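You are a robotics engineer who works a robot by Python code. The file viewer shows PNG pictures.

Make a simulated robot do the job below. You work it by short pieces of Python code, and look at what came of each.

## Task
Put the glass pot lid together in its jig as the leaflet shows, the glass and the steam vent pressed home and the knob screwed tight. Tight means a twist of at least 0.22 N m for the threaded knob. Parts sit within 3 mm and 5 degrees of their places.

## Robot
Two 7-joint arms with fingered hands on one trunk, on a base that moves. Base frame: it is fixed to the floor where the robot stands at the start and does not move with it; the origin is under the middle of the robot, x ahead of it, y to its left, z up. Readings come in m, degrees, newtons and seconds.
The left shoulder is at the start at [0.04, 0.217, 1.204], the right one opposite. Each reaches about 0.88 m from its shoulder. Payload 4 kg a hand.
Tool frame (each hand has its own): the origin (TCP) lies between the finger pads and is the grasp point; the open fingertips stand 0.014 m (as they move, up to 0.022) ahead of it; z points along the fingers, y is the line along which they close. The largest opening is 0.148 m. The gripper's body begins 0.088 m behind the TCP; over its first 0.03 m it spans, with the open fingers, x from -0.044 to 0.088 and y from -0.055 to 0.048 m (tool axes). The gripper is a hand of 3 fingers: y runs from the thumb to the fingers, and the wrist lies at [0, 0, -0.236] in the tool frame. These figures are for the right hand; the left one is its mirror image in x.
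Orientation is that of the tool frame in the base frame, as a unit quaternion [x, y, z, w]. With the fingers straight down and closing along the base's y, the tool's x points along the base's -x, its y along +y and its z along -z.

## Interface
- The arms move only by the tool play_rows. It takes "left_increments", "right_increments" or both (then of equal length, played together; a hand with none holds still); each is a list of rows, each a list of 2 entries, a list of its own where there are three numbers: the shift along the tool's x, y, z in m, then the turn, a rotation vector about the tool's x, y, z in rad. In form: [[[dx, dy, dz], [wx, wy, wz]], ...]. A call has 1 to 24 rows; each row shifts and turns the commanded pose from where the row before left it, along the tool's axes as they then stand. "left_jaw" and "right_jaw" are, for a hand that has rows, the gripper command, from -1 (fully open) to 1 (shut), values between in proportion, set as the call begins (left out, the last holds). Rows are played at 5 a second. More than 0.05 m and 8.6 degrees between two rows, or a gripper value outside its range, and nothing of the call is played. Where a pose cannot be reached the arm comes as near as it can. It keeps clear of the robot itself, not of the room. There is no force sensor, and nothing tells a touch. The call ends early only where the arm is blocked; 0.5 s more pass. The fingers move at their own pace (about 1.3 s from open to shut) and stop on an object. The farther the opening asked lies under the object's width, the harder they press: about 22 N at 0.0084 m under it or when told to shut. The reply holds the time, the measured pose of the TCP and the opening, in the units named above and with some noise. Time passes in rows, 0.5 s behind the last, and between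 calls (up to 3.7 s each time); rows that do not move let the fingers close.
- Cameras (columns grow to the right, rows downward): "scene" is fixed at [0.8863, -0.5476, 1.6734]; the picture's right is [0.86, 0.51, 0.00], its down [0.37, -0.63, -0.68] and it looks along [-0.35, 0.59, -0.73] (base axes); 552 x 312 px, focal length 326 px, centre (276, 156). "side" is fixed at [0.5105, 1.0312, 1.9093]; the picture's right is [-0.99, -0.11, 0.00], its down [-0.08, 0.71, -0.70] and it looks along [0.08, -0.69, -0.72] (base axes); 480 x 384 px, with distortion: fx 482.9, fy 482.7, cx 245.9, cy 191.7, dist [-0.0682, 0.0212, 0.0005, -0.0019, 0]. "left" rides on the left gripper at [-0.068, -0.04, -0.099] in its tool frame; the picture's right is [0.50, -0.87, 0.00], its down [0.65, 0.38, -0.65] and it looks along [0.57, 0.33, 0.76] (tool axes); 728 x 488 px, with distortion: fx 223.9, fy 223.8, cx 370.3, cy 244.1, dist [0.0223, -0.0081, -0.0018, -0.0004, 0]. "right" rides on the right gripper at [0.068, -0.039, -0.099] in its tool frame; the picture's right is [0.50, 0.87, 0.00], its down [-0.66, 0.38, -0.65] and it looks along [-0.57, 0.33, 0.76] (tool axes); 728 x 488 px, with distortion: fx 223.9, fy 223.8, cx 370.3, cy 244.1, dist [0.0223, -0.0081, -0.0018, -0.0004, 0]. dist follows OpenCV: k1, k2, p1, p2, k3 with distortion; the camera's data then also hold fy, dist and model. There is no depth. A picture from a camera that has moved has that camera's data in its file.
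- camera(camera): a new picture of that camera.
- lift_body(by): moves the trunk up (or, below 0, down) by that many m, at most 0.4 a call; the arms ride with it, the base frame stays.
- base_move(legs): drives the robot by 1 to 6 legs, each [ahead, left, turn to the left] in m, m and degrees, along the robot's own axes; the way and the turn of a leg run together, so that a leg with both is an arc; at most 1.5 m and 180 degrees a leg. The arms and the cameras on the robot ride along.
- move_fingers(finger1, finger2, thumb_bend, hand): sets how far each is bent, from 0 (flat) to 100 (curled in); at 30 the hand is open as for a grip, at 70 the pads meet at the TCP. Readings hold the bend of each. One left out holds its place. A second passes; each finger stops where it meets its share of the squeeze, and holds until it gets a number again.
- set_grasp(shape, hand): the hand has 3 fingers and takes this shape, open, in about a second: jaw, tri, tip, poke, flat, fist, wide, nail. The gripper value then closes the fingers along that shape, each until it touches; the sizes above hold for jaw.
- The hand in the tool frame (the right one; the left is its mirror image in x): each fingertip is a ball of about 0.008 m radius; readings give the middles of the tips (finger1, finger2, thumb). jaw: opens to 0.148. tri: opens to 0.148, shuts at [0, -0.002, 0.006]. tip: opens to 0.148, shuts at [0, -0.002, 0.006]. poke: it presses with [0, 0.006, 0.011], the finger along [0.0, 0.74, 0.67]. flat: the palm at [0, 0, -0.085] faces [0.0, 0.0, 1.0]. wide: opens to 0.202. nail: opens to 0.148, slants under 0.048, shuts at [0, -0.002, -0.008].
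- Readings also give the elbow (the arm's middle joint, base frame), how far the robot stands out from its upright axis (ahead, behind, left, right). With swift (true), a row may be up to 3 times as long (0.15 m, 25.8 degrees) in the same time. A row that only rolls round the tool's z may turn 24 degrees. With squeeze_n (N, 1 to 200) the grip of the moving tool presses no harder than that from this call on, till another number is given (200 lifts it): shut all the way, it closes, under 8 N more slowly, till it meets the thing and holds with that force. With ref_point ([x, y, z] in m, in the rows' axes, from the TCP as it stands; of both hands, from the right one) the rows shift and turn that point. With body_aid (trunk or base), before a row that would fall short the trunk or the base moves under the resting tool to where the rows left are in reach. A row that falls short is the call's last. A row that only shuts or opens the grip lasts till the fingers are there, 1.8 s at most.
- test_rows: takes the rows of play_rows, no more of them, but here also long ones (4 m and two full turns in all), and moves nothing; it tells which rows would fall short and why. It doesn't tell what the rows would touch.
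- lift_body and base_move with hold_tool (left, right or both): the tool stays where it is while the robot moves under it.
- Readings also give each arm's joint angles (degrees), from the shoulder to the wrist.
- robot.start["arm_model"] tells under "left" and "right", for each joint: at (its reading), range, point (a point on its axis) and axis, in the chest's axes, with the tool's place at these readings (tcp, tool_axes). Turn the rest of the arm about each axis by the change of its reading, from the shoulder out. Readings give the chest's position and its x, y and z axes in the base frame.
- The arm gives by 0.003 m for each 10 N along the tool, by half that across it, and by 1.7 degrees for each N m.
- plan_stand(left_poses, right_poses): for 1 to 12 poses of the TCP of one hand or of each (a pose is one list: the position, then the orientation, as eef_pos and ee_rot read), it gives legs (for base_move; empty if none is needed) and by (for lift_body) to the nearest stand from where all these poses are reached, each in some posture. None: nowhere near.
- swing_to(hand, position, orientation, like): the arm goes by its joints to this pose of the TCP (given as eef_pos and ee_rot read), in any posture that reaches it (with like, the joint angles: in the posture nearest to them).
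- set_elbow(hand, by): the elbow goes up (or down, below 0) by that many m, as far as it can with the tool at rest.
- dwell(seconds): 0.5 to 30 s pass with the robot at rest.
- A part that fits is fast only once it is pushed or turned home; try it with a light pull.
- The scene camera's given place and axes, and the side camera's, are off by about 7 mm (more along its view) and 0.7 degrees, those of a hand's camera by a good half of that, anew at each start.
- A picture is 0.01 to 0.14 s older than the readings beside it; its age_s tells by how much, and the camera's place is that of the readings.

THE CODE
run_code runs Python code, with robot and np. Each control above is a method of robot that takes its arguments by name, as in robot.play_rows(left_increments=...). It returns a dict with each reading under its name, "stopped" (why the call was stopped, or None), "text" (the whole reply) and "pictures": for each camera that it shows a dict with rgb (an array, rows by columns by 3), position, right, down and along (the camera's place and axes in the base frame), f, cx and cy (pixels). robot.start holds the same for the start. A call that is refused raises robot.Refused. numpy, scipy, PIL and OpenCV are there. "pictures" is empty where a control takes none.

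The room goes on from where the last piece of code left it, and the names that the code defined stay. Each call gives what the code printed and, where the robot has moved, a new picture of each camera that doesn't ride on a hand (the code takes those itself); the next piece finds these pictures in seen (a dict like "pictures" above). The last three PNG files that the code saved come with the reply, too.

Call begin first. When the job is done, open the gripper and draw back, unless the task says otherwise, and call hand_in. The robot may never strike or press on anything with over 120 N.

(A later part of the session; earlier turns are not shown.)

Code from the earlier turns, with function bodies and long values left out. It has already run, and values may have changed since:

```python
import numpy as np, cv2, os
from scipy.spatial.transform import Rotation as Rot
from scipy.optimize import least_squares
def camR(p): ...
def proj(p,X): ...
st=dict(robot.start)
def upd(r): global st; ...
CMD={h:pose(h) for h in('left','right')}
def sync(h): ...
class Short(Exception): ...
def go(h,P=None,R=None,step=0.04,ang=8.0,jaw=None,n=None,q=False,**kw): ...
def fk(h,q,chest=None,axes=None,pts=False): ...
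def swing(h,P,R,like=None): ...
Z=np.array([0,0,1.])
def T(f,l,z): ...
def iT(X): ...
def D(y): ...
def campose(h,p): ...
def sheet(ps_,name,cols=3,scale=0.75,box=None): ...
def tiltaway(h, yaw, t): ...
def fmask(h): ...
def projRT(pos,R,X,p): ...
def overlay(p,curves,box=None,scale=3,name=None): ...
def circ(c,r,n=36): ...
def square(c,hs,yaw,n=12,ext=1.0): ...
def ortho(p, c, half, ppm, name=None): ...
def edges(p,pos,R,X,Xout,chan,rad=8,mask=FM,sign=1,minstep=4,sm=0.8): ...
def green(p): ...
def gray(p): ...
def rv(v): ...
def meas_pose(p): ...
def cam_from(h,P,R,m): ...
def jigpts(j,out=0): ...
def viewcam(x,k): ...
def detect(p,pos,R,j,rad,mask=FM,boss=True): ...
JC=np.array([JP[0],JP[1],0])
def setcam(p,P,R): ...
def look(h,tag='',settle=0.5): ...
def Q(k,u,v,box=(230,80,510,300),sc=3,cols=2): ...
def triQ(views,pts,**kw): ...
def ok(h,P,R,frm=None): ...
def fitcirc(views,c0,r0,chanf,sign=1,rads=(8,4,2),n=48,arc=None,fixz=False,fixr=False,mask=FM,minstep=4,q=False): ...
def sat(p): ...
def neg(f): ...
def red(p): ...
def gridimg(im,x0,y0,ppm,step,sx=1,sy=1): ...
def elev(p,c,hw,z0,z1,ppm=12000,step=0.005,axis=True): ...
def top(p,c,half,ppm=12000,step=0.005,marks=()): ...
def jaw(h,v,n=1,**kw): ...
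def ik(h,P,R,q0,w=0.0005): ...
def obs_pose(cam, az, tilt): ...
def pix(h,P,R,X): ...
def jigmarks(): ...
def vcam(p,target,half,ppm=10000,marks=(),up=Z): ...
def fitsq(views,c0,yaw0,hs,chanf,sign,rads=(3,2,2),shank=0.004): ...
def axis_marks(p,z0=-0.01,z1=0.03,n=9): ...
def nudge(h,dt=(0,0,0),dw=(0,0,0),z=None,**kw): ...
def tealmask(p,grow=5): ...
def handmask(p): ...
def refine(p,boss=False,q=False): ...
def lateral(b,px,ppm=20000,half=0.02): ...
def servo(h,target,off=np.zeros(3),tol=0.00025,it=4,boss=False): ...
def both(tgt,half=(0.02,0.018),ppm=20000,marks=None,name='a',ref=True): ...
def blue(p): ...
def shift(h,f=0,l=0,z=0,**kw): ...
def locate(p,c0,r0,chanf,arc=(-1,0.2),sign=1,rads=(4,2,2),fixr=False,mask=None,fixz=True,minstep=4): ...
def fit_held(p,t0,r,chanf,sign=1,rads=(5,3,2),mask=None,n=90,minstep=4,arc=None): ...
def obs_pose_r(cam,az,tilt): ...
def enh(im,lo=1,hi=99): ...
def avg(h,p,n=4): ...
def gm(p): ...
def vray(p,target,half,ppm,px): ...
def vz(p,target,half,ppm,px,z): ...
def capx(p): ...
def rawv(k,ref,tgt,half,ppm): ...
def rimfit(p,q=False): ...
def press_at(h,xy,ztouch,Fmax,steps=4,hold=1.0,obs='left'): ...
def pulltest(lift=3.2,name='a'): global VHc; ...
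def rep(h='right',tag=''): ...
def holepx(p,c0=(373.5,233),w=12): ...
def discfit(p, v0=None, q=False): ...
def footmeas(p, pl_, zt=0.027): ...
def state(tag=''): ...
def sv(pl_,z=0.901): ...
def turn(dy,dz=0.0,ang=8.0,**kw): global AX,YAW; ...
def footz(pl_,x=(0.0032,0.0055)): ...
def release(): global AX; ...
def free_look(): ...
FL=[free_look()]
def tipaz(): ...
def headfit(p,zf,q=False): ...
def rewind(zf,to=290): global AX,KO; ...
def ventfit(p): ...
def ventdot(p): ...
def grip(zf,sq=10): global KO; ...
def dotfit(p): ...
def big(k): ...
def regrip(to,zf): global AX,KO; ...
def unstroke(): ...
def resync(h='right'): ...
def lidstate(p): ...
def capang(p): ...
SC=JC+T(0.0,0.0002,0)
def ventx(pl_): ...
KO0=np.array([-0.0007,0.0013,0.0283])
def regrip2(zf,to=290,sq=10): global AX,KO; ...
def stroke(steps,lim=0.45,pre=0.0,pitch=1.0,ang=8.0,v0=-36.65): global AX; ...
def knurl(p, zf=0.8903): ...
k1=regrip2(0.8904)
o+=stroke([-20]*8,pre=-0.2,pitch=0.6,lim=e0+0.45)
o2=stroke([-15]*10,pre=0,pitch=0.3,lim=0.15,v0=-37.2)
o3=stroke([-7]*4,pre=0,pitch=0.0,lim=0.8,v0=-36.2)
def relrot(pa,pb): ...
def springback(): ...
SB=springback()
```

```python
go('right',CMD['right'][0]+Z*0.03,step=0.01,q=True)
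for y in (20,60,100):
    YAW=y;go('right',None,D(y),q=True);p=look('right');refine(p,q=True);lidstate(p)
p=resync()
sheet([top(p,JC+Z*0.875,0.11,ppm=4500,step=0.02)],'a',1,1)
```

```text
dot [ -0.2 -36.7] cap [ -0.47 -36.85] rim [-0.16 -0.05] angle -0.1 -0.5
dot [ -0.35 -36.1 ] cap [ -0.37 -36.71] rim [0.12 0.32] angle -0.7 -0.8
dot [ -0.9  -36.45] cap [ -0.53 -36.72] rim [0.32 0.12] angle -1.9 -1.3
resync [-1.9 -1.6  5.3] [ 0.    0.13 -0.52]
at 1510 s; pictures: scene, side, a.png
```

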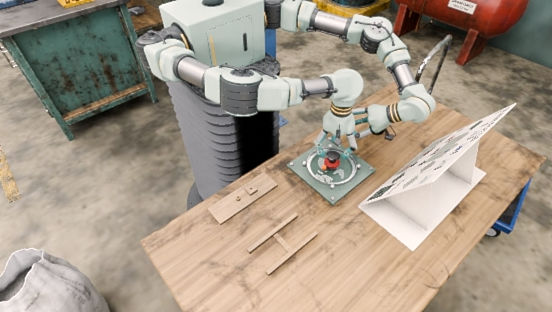

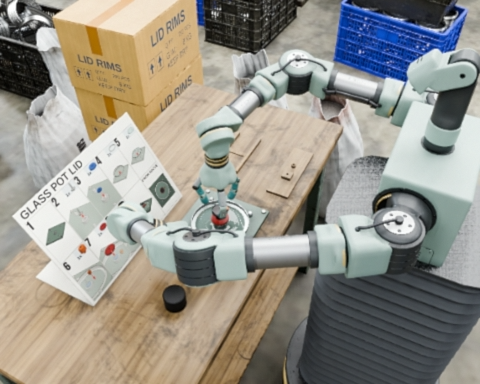

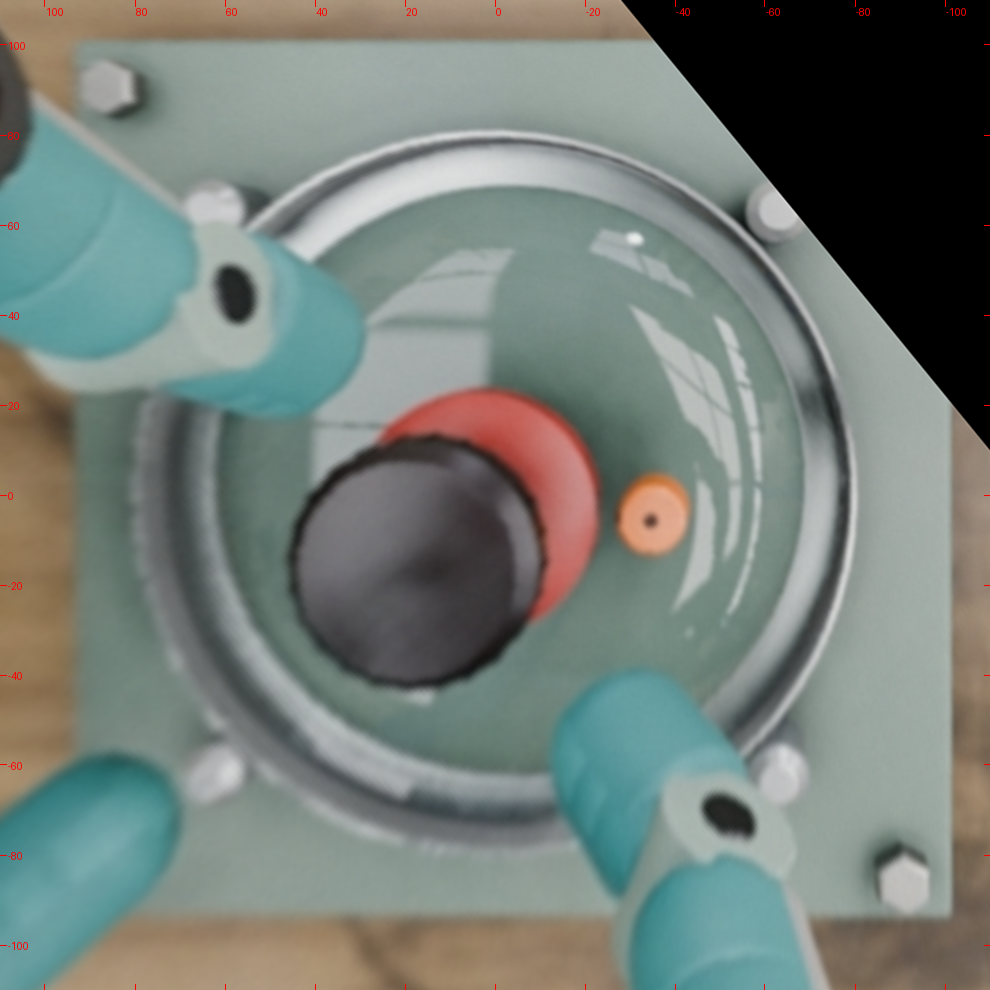

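```python
YAW=85;KO=KO0.copy();AX=SC+Z*0.8902
go('right',AX-D(YAW)@KO+Z*0.01,D(YAW),step=0.01,q=True);turn(0,0,step=0.004)
p0=servo('right',SC+Z*0.890,KO,tol=0.0003,it=3);AX=CMD['right'][0]+CMD['right'][1]@KO
c0,t0=headfit(p0,0.890,q=True);lidstate(p0)
jaw('right',1.0,n=1,squeeze_n=16);upd(robot.dwell(seconds=0.5))
p1=look('right',settle=0);refine(p1,q=True);c1,t1=headfit(p1,0.890,q=True);d=(t1-t0)/1000;d[2]=0
k=np.r_[(p0['R'].T@(SC+Z*0.89-p0['P'])+d)[:2],KO0[2]];print('KO',k*1000,'open',st['right_opening']);assert np.abs(k-KO0).max()<0.002;KO=k
def lag(p): return np.degrees(Rot.from_matrix(p['R']@CMD['right'][1].T).as_rotvec())[2]
print('lag0',lag(p0).round(2),lag(p1).round(2))
turn(0,-0.4,n=1);o4=[p1]
for i in range(7):
    turn(-6,0,ang=2.0);p=look('right');refine(p,q=True);o4.append(p);a=capang(p)
    print(YAW,'lag',lag(p).round(2),'lid',a.round(1),'foot',(iT(p['P']+p['R']@KO-JC)*1000).round(1),st['right_opening'],tipaz())
    if a<-2.7 or lag(p)>0.5: break
sheet([knurl(a) for a in o4],'a',1,1.5)
```

```text
servo err mm [-0.43  0.35 -0.05]
  servo err mm [0.19 0.05 0.52]
  servo err mm [0.13 0.08 0.46]
dot [ -0.75 -36.5 ] cap [ -0.21 -36.97] rim [0.28 0.02] angle -1.6 -0.8
KO [-1.4526  1.3806 28.3   ] open 0.0367
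lag0 -0.42 -0.46
79 lag 0.06 lid -1.9 foot [ -0.1   0.8 888.9] 0.0367 [-2.3 -2.6  0.2]
73 lag 0.0 lid -5.3 foot [  0.    0.5 888.8] 0.0365 [-1.8 -1.2  0.2]
at 1520 s; pictures: scene, side, a.png
```

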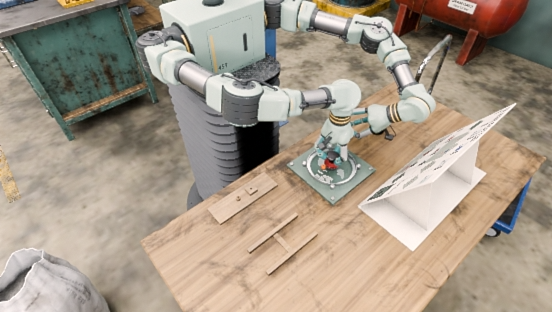

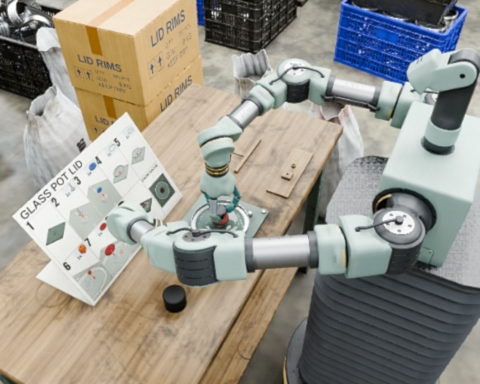

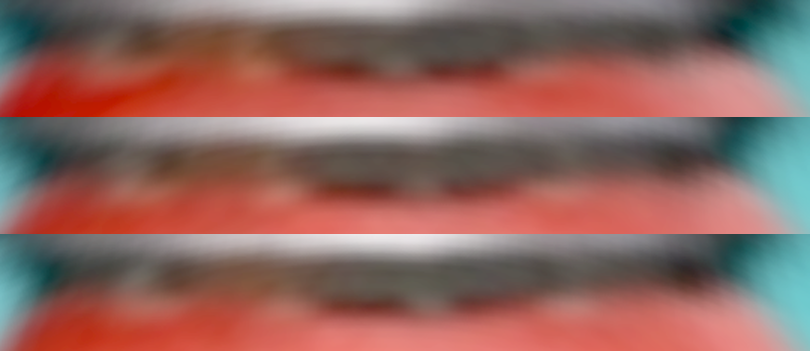

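```python
def ventaz(p):
    a=p['rgb'].astype(float);m=((a[...,0]>120)&(a[...,1]>0.42*a[...,0])&(a[...,1]<0.8*a[...,0])&(a[...,2]<0.78*a[...,1]+8)&(a[...,0]-a[...,2]>70))
    best=(0,None)
    for az in np.arange(-170,-40,1.0):
        c=JC+T(0.037*np.cos(np.radians(az)),0.037*np.sin(np.radians(az)),0.891)
        uv=proj(p,np.vstack([circ(c,0.0055,16),circ(c,0.0035,10)])).round().astype(int)
        if uv.min()<0 or uv[:,0].max()>727 or uv[:,1].max()>487: continue
        s=m[uv[:,1],uv[:,0]].mean()
        if s>best[0]: best=(s,c)
    if best[0]<0.5: return np.nan
    c,r=fitcirc([p],best[1],0.0072,lambda p:(p['rgb'][...,0].astype(float)-p['rgb'][...,2]),1,(6,3,2),n=36,arc=(-1,0.1),fixz=True,fixr=True,mask=None,q=True)
    a_,b_=rimfit(p);d=iT(c-JC)[:2]*1000-(a_+b_)/2
    return float(np.degrees(np.arctan2(d[1],d[0]))+90)
print([round(ventaz(q),1) for q in o4])
for i in range(4):
    turn(-5,0,ang=1.7);p=look('right');refine(p,q=True);o4.append(p)
    print(YAW,'lag',lag(p).round(2),'lid',round(ventaz(p),1),'foot',(iT(p['P']+p['R']@KO-JC)*1000).round(1),st['right_opening'],tipaz())
    if lag(p)>0.6: break
sheet([knurl(a) for a in o4],'a',1,1.5)
sheet([top(q,JC+T(0,-0.02,0.891),0.035,ppm=8500,step=0.01) for q in (o4[0],o4[2],o4[-1])],'b',3,1)
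```

```text
[-0.3, -1.8, -5.3]
68 lag 0.14 lid -6.8 foot [ -0.    0.5 888.8] 0.0363 [-1.  -1.2  0.2]
63 lag 0.12 lid -8.7 foot [ -0.3   0.1 888.9] 0.0362 [ 3.5  1.7 -0.4]
58 lag 0.14 lid -10.5 foot [ -0.3   0.5 889. ] 0.0363 [ 3.5  1.7 -0.5]
53 lag 0.23 lid -12.2 foot [ -0.2   0.8 888.9] 0.036 [-0.2  0.8 -0.9]
at 1526 s; pictures: scene, side, a.png, b.png
```

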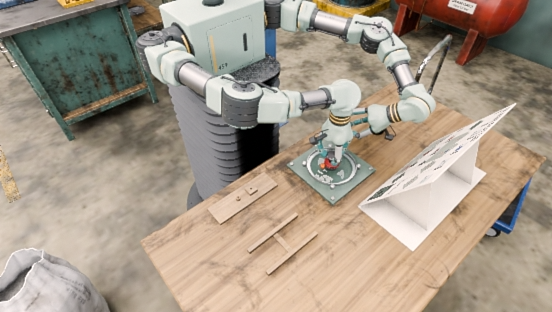

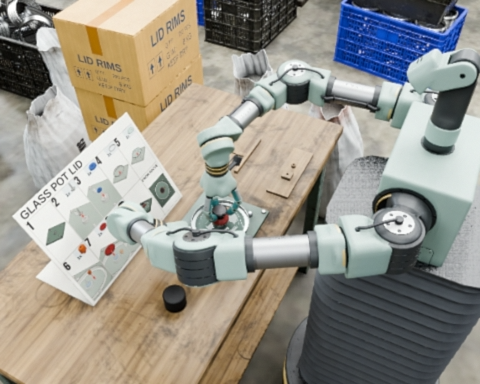

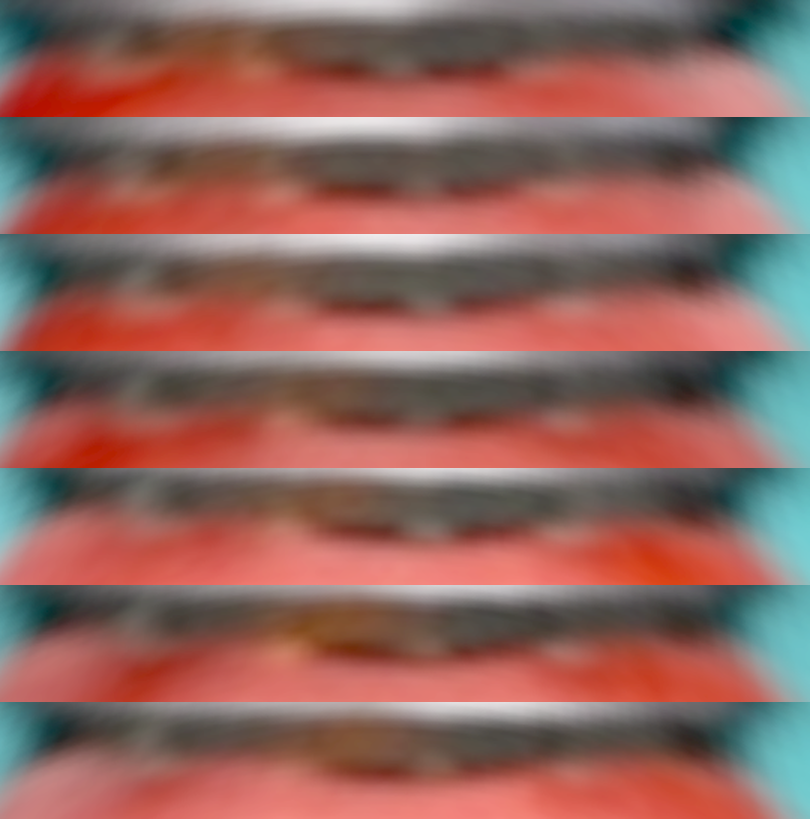

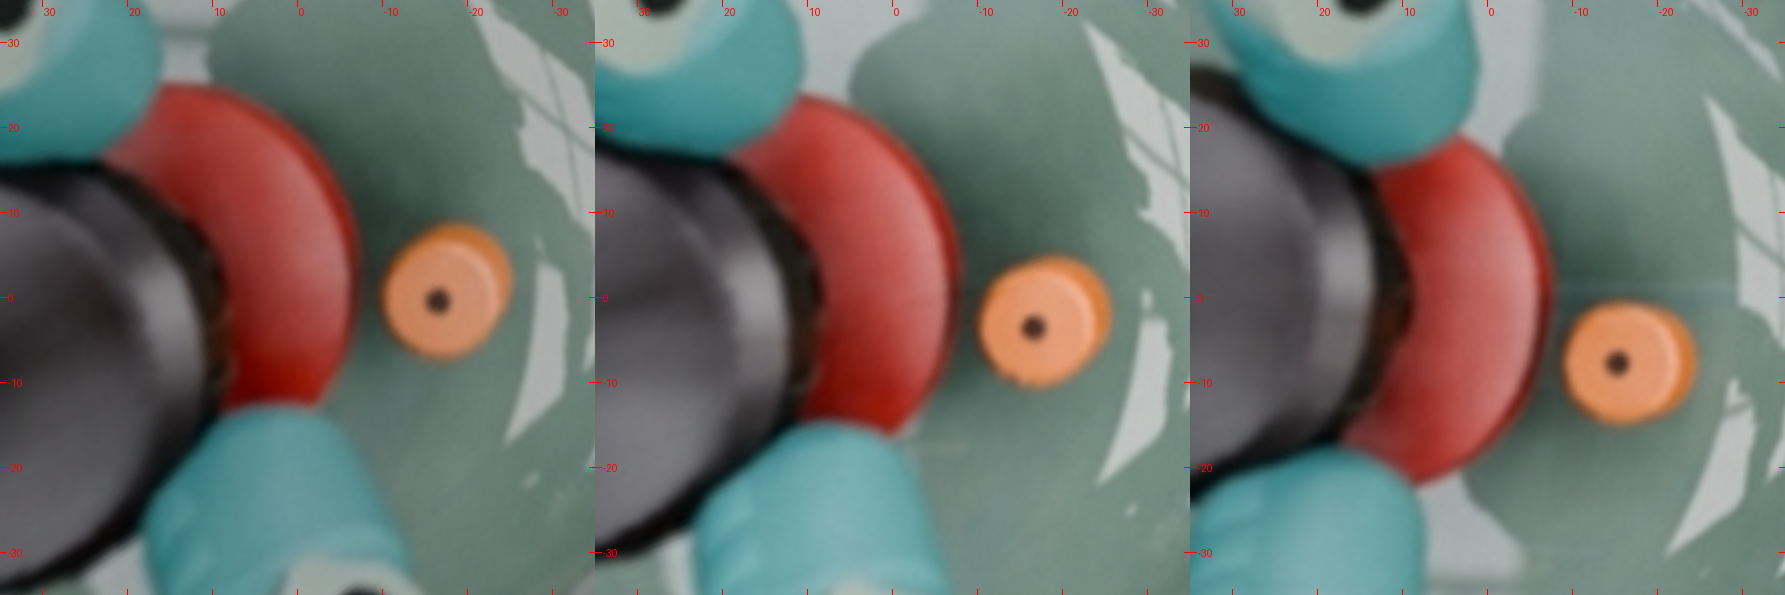

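```python
turn(0,0.7,n=1);o5=[]
for i in range(12):
    turn(5,0,ang=1.7);p=look('right');refine(p,q=True);o5.append(p);a=ventaz(p)
    print(YAW,'lag',lag(p).round(2),'lid',round(a,1),'foot',(iT(p['P']+p['R']@KO-JC)*1000).round(1),st['right_opening'],tipaz())
    if a>0.5: break
sheet([knurl(a) for a in o5],'a',1,1.2)
```

```text
58 lag -0.31 lid -11.2 foot [ -0.3  -0.1 889.2] 0.0361 [3.7 0.8 1.1]
63 lag -0.5 lid -6.8 foot [  0.    0.  889.2] 0.0366 [ 2.9 -0.8  1.1]
68 lag -0.58 lid -2.8 foot [  0.    0.1 889.7] 0.0367 [ 1.   1.1 -0.2]
73 lag -0.9 lid 1.1 foot [ -0.3   0.4 889.6] 0.0363 [ 1.9  1.1 -0.2]
at 1533 s; pictures: scene, side, a.png
```

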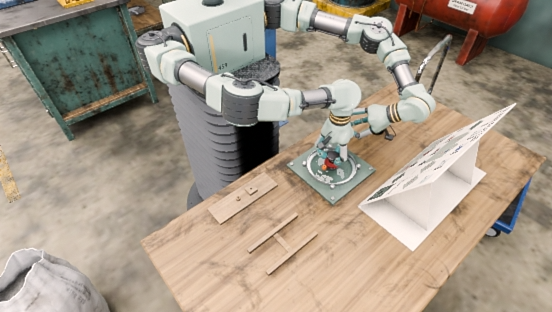

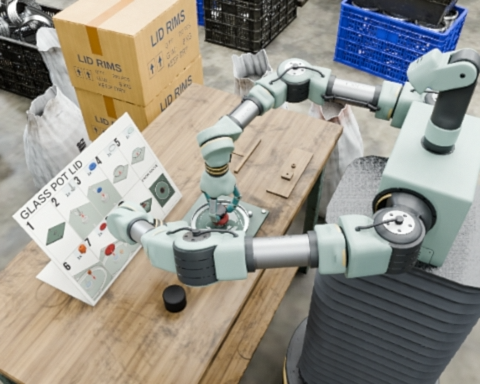

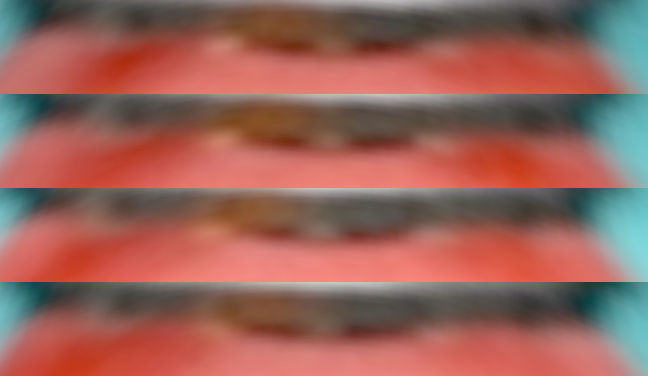

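```python
for i in range(6):
    turn(-2.5,0,ang=1.3);p=look('right');refine(p,q=True);a=ventaz(p)
    print(YAW,'lag',lag(p).round(2),'lid',round(a,1))
    if a<-3.0: break
jaw('right',0.15,n=3);p=look('right');refine(p,q=True);print('free lag',lag(p).round(2),'lid',round(ventaz(p),1))
KO0=np.array([-0.0009,0.0013,0.0302]);KO=KO0.copy();turn(108-YAW,0)
p0=servo('right',SC+Z*0.890,KO,tol=0.0003,it=3);AX=CMD['right'][0]+CMD['right'][1]@KO
c0,t0=headfit(p0,0.890,q=True)
jaw('right',1.0,n=1,squeeze_n=200);upd(robot.dwell(seconds=0.7))
p1=look('right',settle=0);refine(p1,q=True);c1,t1=headfit(p1,0.890,q=True);d=(t1-t0)/1000;d[2]=0
k=np.r_[(p0['R'].T@(SC+Z*0.89-p0['P'])+d)[:2],KO0[2]];print('KO',k*1000,'open',st['right_opening'],st['right_fingertips']);assert np.abs(k-KO0).max()<0.002;KO=k
print('lag0',lag(p0).round(2),lag(p1).round(2),'lid',round(ventaz(p1),1));B0=p0['P']-p0['cmd'][0]
turn(0,-3.5,n=4);p=look('right');refine(p,q=True);pl_=look('left',settle=0)
print('give',(iT(p['P']-CMD['right'][0]-B0)*1000).round(1),'foot',(iT(p['P']+p['R']@KO-JC)*1000).round(1),st['right_opening'],'lag',lag(p).round(2))
sheet([sv(pl_,0.906),cv2.resize(p['rgb'][150:275,286:461],(616,440),interpolation=cv2.INTER_CUBIC)],'a',2,1)
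```

```text
70.5 lag -0.63 lid 1.2
68.0 lag -0.18 lid 0.2
65.5 lag -0.18 lid -1.9
63.0 lag -0.12 lid -4.4
free lag -0.22 lid -4.4
  servo err mm [ 0.12 -0.55  0.01]
  servo err mm [ 0.05 -0.1  -0.57]
  servo err mm [-0.62 -0.39 -0.21]
KO [-1.2313  2.1661 30.2   ] open 0.0364 [[0.0225, 0.0126, 0.0057], [-0.0243, 0.0137, 0.0057], [-0.0006, -0.0234, 0.0049]]
lag0 -0.51 -0.53 lid -4.0
give [-0.5  0.1  2.1] foot [  0.1   0.7 888.8] 0.037 lag -0.55
at 1550 s; pictures: scene, side, a.png
```

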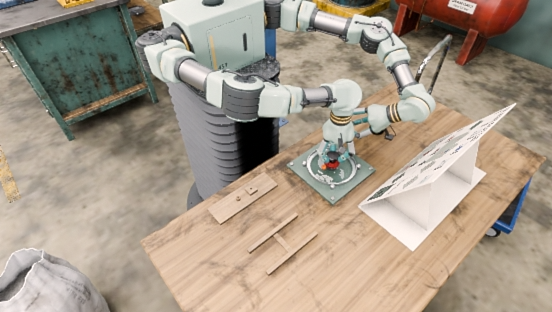

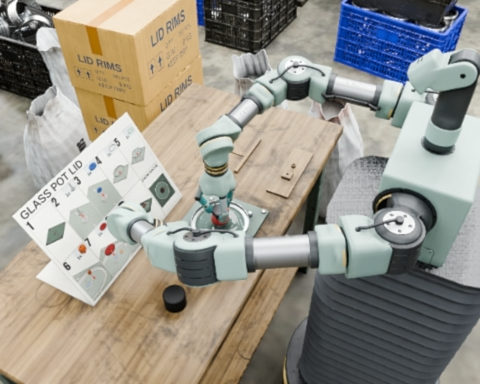

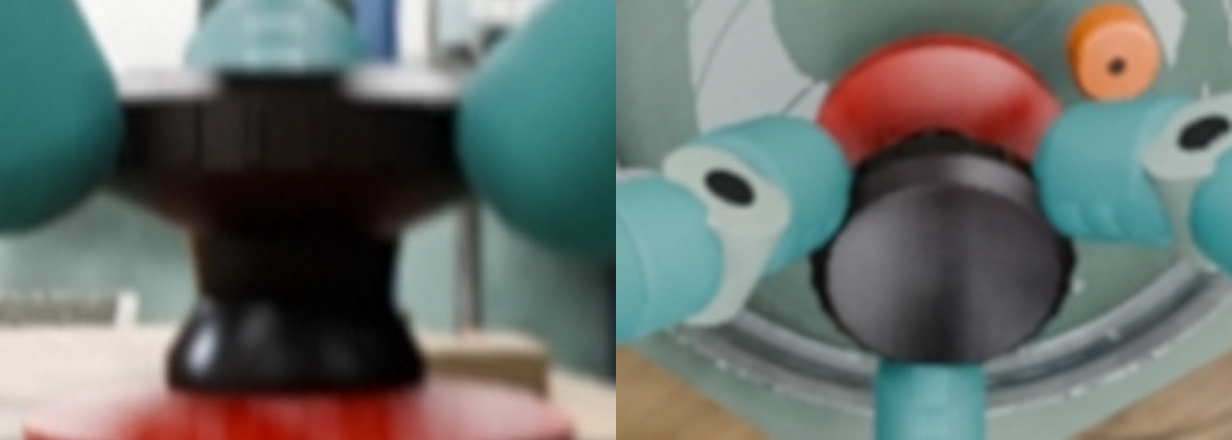

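```python
turn(0,-1.2,n=2);o6=[p]
for i in range(11):
    turn(-6,0,ang=2.0);p=look('right');refine(p,q=True);o6.append(p);a=ventaz(p)
    print(YAW,'lag',lag(p).round(2),'lid',round(a,1),'foot',(iT(p['P']+p['R']@KO-JC)*1000).round(1),'give',(iT(p['P']-CMD['right'][0]-B0)*1000).round(1),st['right_opening'],tipaz())
    if lag(p)>0.9 or a<-7.5 or (p['P']+p['R']@KO)[2]<0.8858: break
sheet([knurl(a) for a in o6],'a',1,1.2)
```

```text
102.0 lag 0.26 lid -4.4 foot [  0.4   1.3 888.7] give [-0.1  0.8  3.2] 0.037 [-2.9 -5.   0.5]
96.0 lag 0.48 lid -7.3 foot [  0.6   1.2 888.6] give [-0.   0.7  3. ] 0.0368 [ 0.8 -5.   0.5]
90.0 lag 0.62 lid -7.1 foot [  0.7   0.7 888.4] give [0.1 0.2 2.9] 0.0368 [ 0.8 -2.1  0.5]
84.0 lag 0.36 lid -7.5 foot [  0.8   0.4 888.3] give [ 0.2 -0.   2.8] 0.0375 [ 3.3 -2.1  0.5]
at 1556 s; pictures: scene, side, a.png
```

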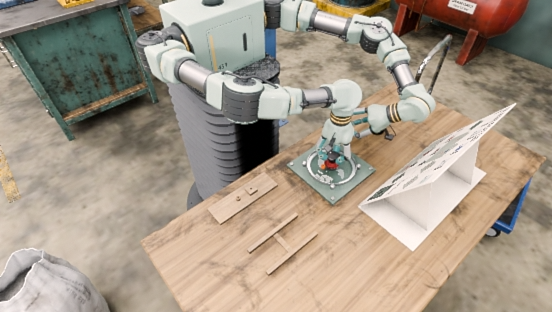

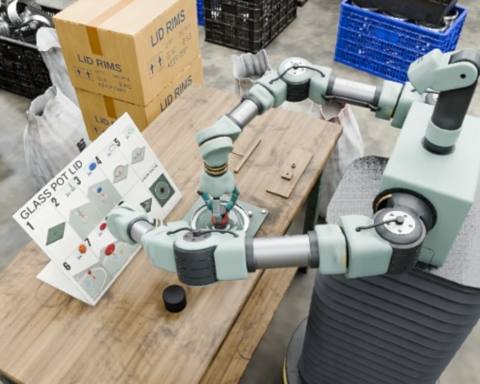

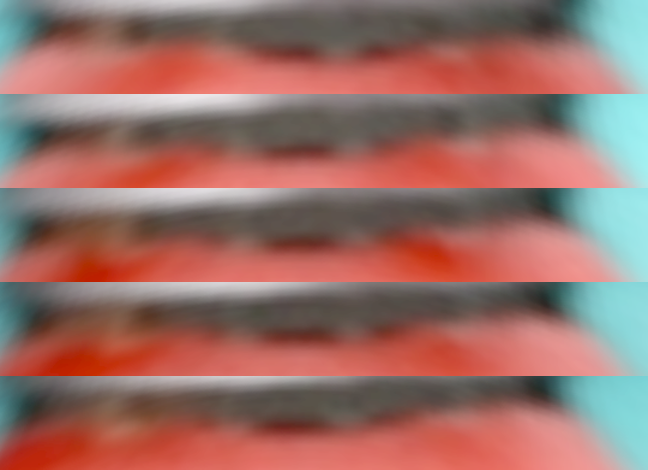

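```python
AX=AX+T(-0.0005,-0.0002,0);turn(0,-0.5,n=1);o7=[o6[-1]]
for i in range(9):
    turn(-6,0,ang=2.0);p=look('right');refine(p,q=True);o7.append(p);a=ventaz(p)
    print(YAW,'lag',lag(p).round(2),'lid',round(a,1),'foot',(iT(p['P']+p['R']@KO-JC)*1000).round(1),'give',(iT(p['P']-CMD['right'][0]-B0)*1000).round(1),st['right_opening'],tipaz())
    if lag(p)>0.95 or a<-9 or (p['P']+p['R']@KO)[2]<0.8858: break
sheet([knurl(a) for a in o7],'a',1,1.2)
```

```text
78.0 lag 0.47 lid -7.8 foot [  0.8   0.2 888.2] give [ 0.7 -0.1  3.2] 0.0375 [ 3.3 -2.1  0.5]
72.0 lag 0.38 lid -8.7 foot [  1.    0.3 888.1] give [ 0.9 -0.1  3.1] 0.0375 [ 3.3 -2.1  0.5]
66.0 lag 0.8 lid -9.4 foot [  1.1   0.6 888. ] give [0.9 0.2 3. ] 0.0372 [ 3.3 -2.1  0.5]
at 1561 s; pictures: scene, side, a.png
```

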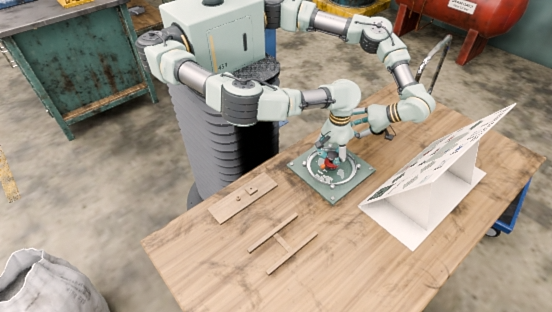

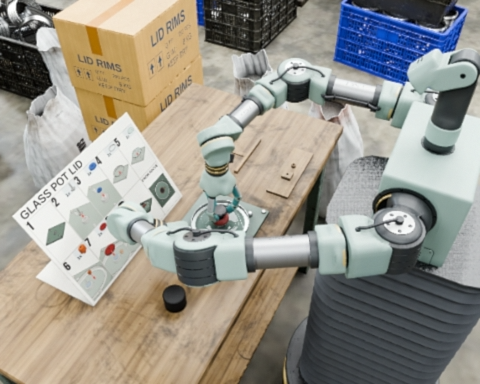

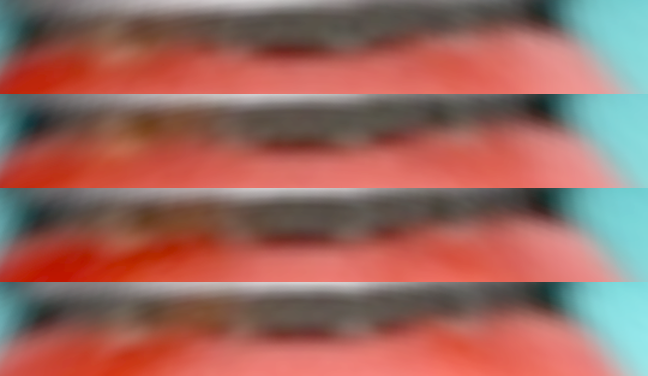

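```python
AX=AX+T(-0.0005,-0.0002,0);turn(0,-1.3,n=2);o8=[o7[-1]]
for i in range(6):
    turn(-5,0,ang=1.7);p=look('right');refine(p,q=True);o8.append(p);a=ventaz(p)
    print(YAW,'lag',lag(p).round(2),'lid',round(a,1),'foot',(iT(p['P']+p['R']@KO-JC)*1000).round(1),'give',(iT(p['P']-CMD['right'][0]-B0)*1000).round(1),st['right_opening'],tipaz())
    if lag(p)>1.15 or a<-10.8 or (p['P']+p['R']@KO)[2]<0.8858: break
sheet([knurl(a) for a in o8],'a',1,1.2)
```

```text
61.0 lag 0.74 lid -9.7 foot [  1.1   0.  888. ] give [ 1.4 -0.2  4.3] 0.0372 [ 3.3 -2.1  0.5]
56.0 lag 0.67 lid -10.0 foot [  1.1   0.1 887.9] give [ 1.5 -0.1  4.2] 0.0372 [ 3.3 -2.5  0.5]
51.0 lag 0.71 lid -10.6 foot [  1.1  -0.  887.8] give [ 1.5 -0.2  4.1] 0.0372 [ 3.3 -2.5 -1.8]
46.0 lag 0.58 lid -11.4 foot [  1.1  -0.5 887.9] give [ 1.4 -0.7  4.2] 0.0373 [ 3.3 -2.5 -1.8]
at 1567 s; pictures: scene, side, a.png
```

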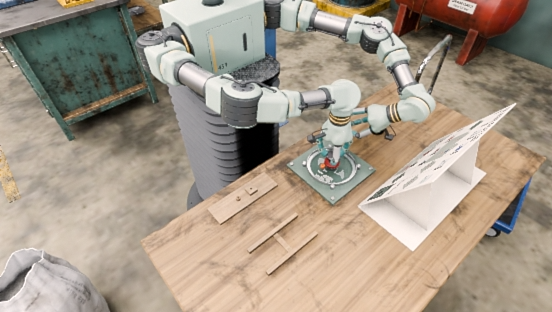

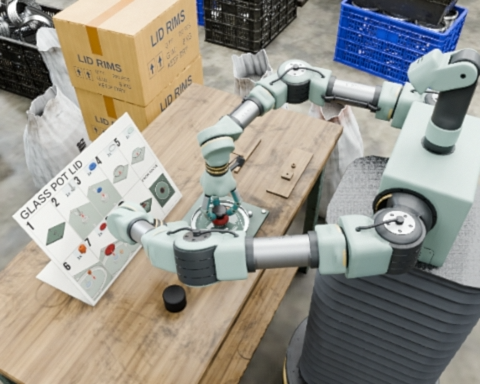

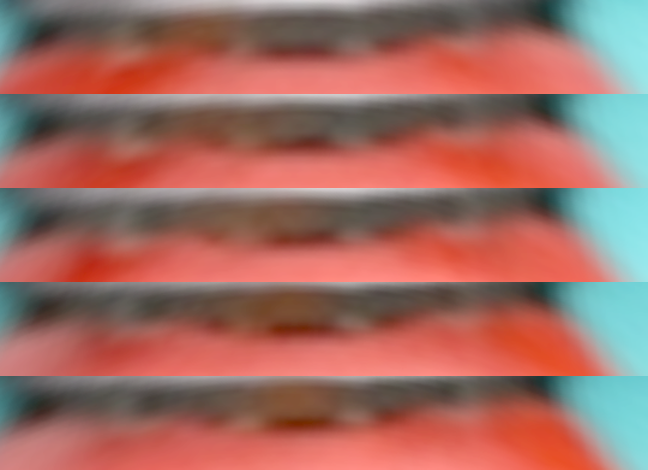

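```python
turn(2,0,n=2)
AX=AX+T(0.0008,0.0003,0)
for i in range(3):
    turn(0,1.6,n=2);p=look('right');refine(p,q=True);print('foot',(iT(p['P']+p['R']@KO-JC)*1000).round(1),'give',(iT(p['P']-CMD['right'][0]-B0)*1000).round(1))
o9=[p]
for i in range(14):
    turn(5,0,ang=1.7);p=look('right');refine(p,q=True);o9.append(p);a=ventaz(p)
    print(YAW,'lag',lag(p).round(2),'lid',round(a,1),'foot',(iT(p['P']+p['R']@KO-JC)*1000).round(1),'give',(iT(p['P']-CMD['right'][0]-B0)*1000).round(1),st['right_opening'])
    if not a<17: break
sheet([knurl(a) for a in o9],'a',1,1.0)
```

```text
foot [  1.1  -0.7 888. ] give [ 0.6 -1.2  2.7]
foot [  1.1  -0.6 888.2] give [ 0.6 -1.1  1.3]
foot [  0.9  -0.7 888.4] give [ 0.4 -1.2 -0.1]
53.0 lag -0.54 lid -12.0 foot [  0.6  -1.2 888.3] give [ 0.3 -1.6 -0.2] 0.0371
58.0 lag -0.81 lid -7.4 foot [  0.5  -1.3 888.2] give [ 0.2 -1.6 -0.3] 0.0368
63.0 lag -0.99 lid -2.9 foot [  1.   -0.6 888.3] give [ 0.8 -1.  -0.3] 0.0368
68.0 lag -1.11 lid 0.1 foot [  1.   -0.2 888.3] give [ 0.6 -0.5 -0.2] 0.0362
73.0 lag -1.21 lid 1.8 foot [  1.   -0.8 888.3] give [ 0.6 -1.1 -0.2] 0.0364
78.0 lag -1.15 lid 3.1 foot [  1.1  -0.6 888.3] give [ 0.7 -1.  -0.2] 0.0366
83.0 lag -1.01 lid 4.2 foot [  0.8  -0.6 888.3] give [ 0.3 -1.1 -0.2] 0.0366
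88.0 lag -0.95 lid 5.8 foot [  0.5  -0.4 888.6] give [-0.  -0.8  0.1] 0.0363
93.0 lag -0.85 lid 7.4 foot [  0.4  -0.2 888.6] give [-0.  -0.5  0.1] 0.0364
98.0 lag -0.78 lid 8.4 foot [ -0.   -0.4 888.7] give [-0.6 -0.7  0.2] 0.0364
103.0 lag -0.67 lid 10.0 foot [ -0.2  -0.3 888.7] give [-0.7 -0.6  0.2] 0.0364
108.0 lag -0.7 lid 11.4 foot [ -0.2  -0.5 888.6] give [-0.7 -0.9  0.1] 0.0366
113.0 lag -0.77 lid 12.5 foot [ -0.1  -0.6 888.6] give [-0.5 -0.9  0.1] 0.0368
118.0 lag -0.91 lid 13.5 foot [ -0.2  -0.5 888.5] give [-0.8 -0.8  0. ] 0.0366
at 1595 s; pictures: scene, side, a.png
```

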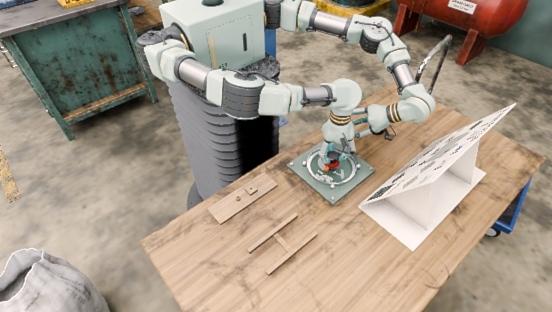

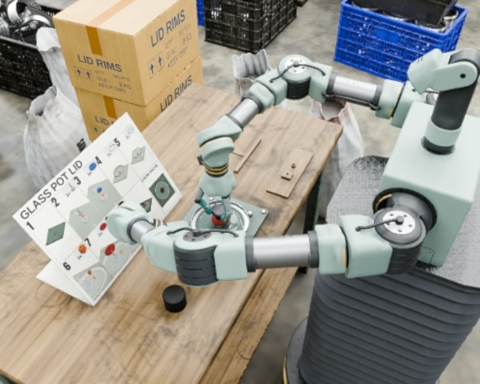

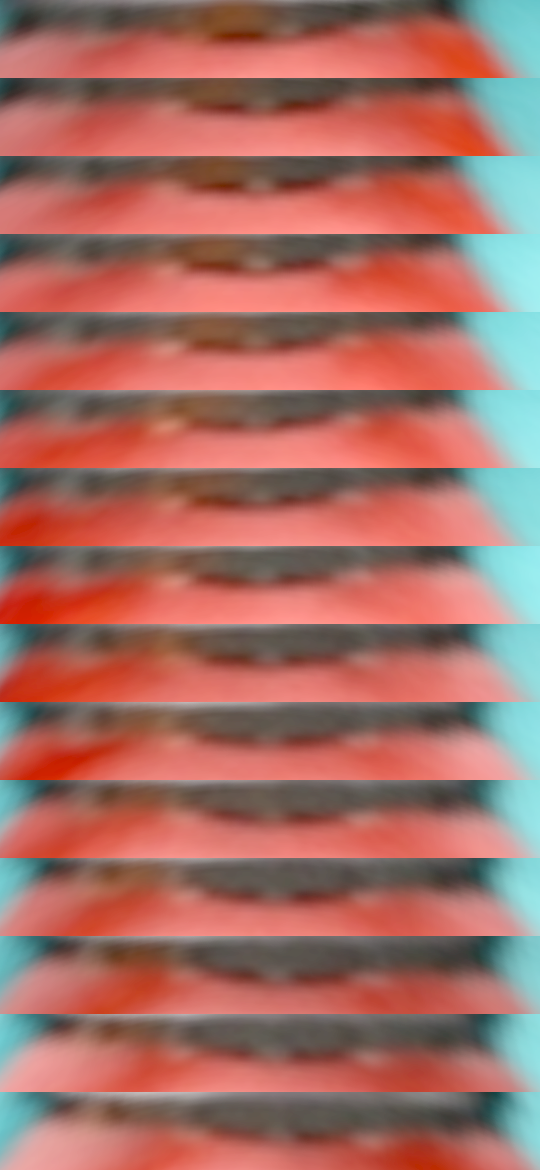

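```python
turn(-3,0,n=2);jaw('right',0.15,n=3)
def regrip3(to):
    global KO,AX,B0
    KO=KO0.copy();d=to-YAW
    turn(d/2,ang=8.5);turn(d/2+2,ang=8.5);turn(-2,n=2)
    p0=servo('right',SC+Z*0.890,KO,tol=0.0003,it=3);AX=CMD['right'][0]+CMD['right'][1]@KO
    c0,t0=headfit(p0,0.890,q=True)
    jaw('right',1.0,n=1,squeeze_n=200);upd(robot.dwell(seconds=0.7))
    p1=look('right',settle=0);refine(p1,q=True);c1,t1=headfit(p1,0.890,q=True);d=(t1-t0)/1000;d[2]=0
    k=np.r_[(p0['R'].T@(SC+Z*0.89-p0['P'])+d)[:2],KO0[2]];print('KO',k*1000,'open',st['right_opening']);assert np.abs(k-KO0).max()<0.002;KO=k
    print('lag0',lag(p0).round(2),lag(p1).round(2));B0=p0['P']-p0['cmd'][0];return p1
def tstep(d,ang=6.0,fb=True):
    global AX
    turn(d,0,ang=ang);p=look('right');refine(p,q=True);a=ventaz(p) if -5<YAW<125 else np.nan
    print(YAW,'lag',lag(p).round(2),'lid',round(a,1),'foot',(iT(p['P']+p['R']@KO-JC)*1000).round(1),'give',(iT(p['P']-CMD['right'][0]-B0)*1000).round(1),st['right_opening'])
    return p,a
p=regrip3(200)
turn(0,-1.0,n=1);oa=[p]
for d in (-7,-7): oa.append(tstep(d)[0])
turn(0,-4.8,n=4)
for d in (-22,-22,-22,-17,-17,-17,-11,-11):
    p,a=tstep(d);oa.append(p)
    if lag(p)>1.15 or (p['P']+p['R']@KO)[2]<0.8862: break
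sheet([knurl(a) for a in oa],'a',1,1.2)
```

```text
servo err mm [-0.2  -0.45  1.92]
  servo err mm [-0.37  0.07  0.21]
  servo err mm [ 0.24 -0.24 -0.41]
KO [-1.1001  1.5288 30.2   ] open 0.0386
lag0 -0.18 -0.22
193.0 lag 0.19 lid nan foot [ -0.3   0.3 889.6] give [-0.  -0.2  0.2] 0.0386
186.0 lag 0.35 lid nan foot [ -0.7   0.2 889.5] give [-0.5 -0.2  0.1] 0.0386
164.0 lag 0.55 lid nan foot [ -0.    0.8 888.6] give [-0.   0.4  4. ] 0.0392
142.0 lag 0.46 lid nan foot [  0.3   0.8 888.7] give [0.3 0.4 4.1] 0.039
120.0 lag 0.73 lid 8.2 foot [  0.8   0.8 888.8] give [0.7 0.4 4.2] 0.0389
103.0 lag 0.95 lid -0.2 foot [  0.7   0.5 888.8] give [0.7 0.1 4.2] 0.039
86.0 lag 0.91 lid -1.1 foot [ -0.3  -1.4 888. ] give [-0.1 -1.7  3.4] 0.0397
69.0 lag 0.33 lid -1.7 foot [ -4.5   1.2 887.8] give [-4.2  0.8  3.2] 0.0374
58.0 lag 0.0 lid -0.7 foot [ -3.    6.8 890.1] give [-2.4  6.   5.4] 0.0392
47.0 lag 0.79 lid -0.7 foot [ -0.1   8.  890.6] give [0.5 7.1 5.9] 0.0383
at 1624 s; pictures: scene, side, a.png
```

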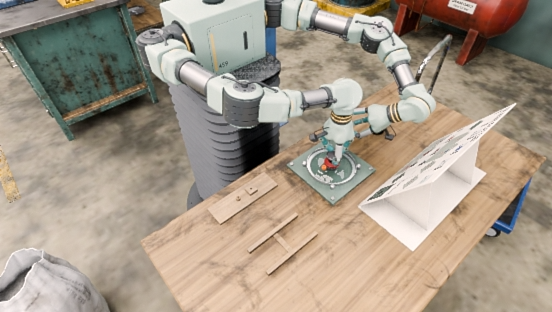

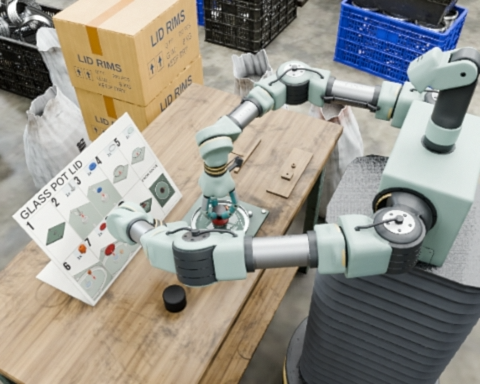

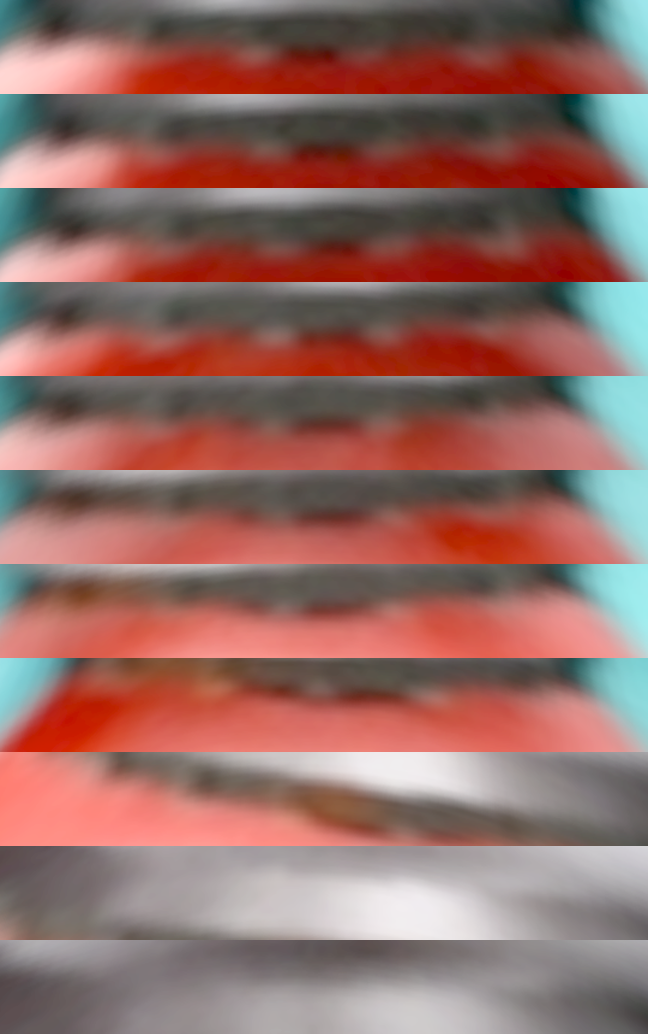

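```python
lb=look('left',settle=0);pb=p
jaw('right',-0.1,n=2);turn(0,5.5,n=2)
upd(robot.dwell(seconds=0.5))
la=look('left',settle=0)
go('right',CMD['right'][0]+Z*0.03,step=0.01,q=True)
p=look('right');refine(p);lidstate(p);print(ventaz(p))
sheet([vcam(k,JC+Z*0.893,(0.045,0.033),10000) for k in (lb,la)],'a',2,1)
sheet([cv2.resize(q['rgb'][120:320,250:500],(625,500),interpolation=cv2.INTER_CUBIC) for q in oa[5:]],'b',3,1)
```

```text
refine n [12 17 10  6] med 0.4 d [-0.7  0.   0.3  1.4  0.8 -1.3] tcp-jig mm [ -0.66  -2.3  950.23] vs cmd [-0.3  0.  -0.3]
dot [  2.1  -36.45] cap [  1.86 -37.04] rim [-0.23 -0.21] angle 3.6 3.2
nan
at 1628 s; pictures: scene, side, a.png, b.png
```

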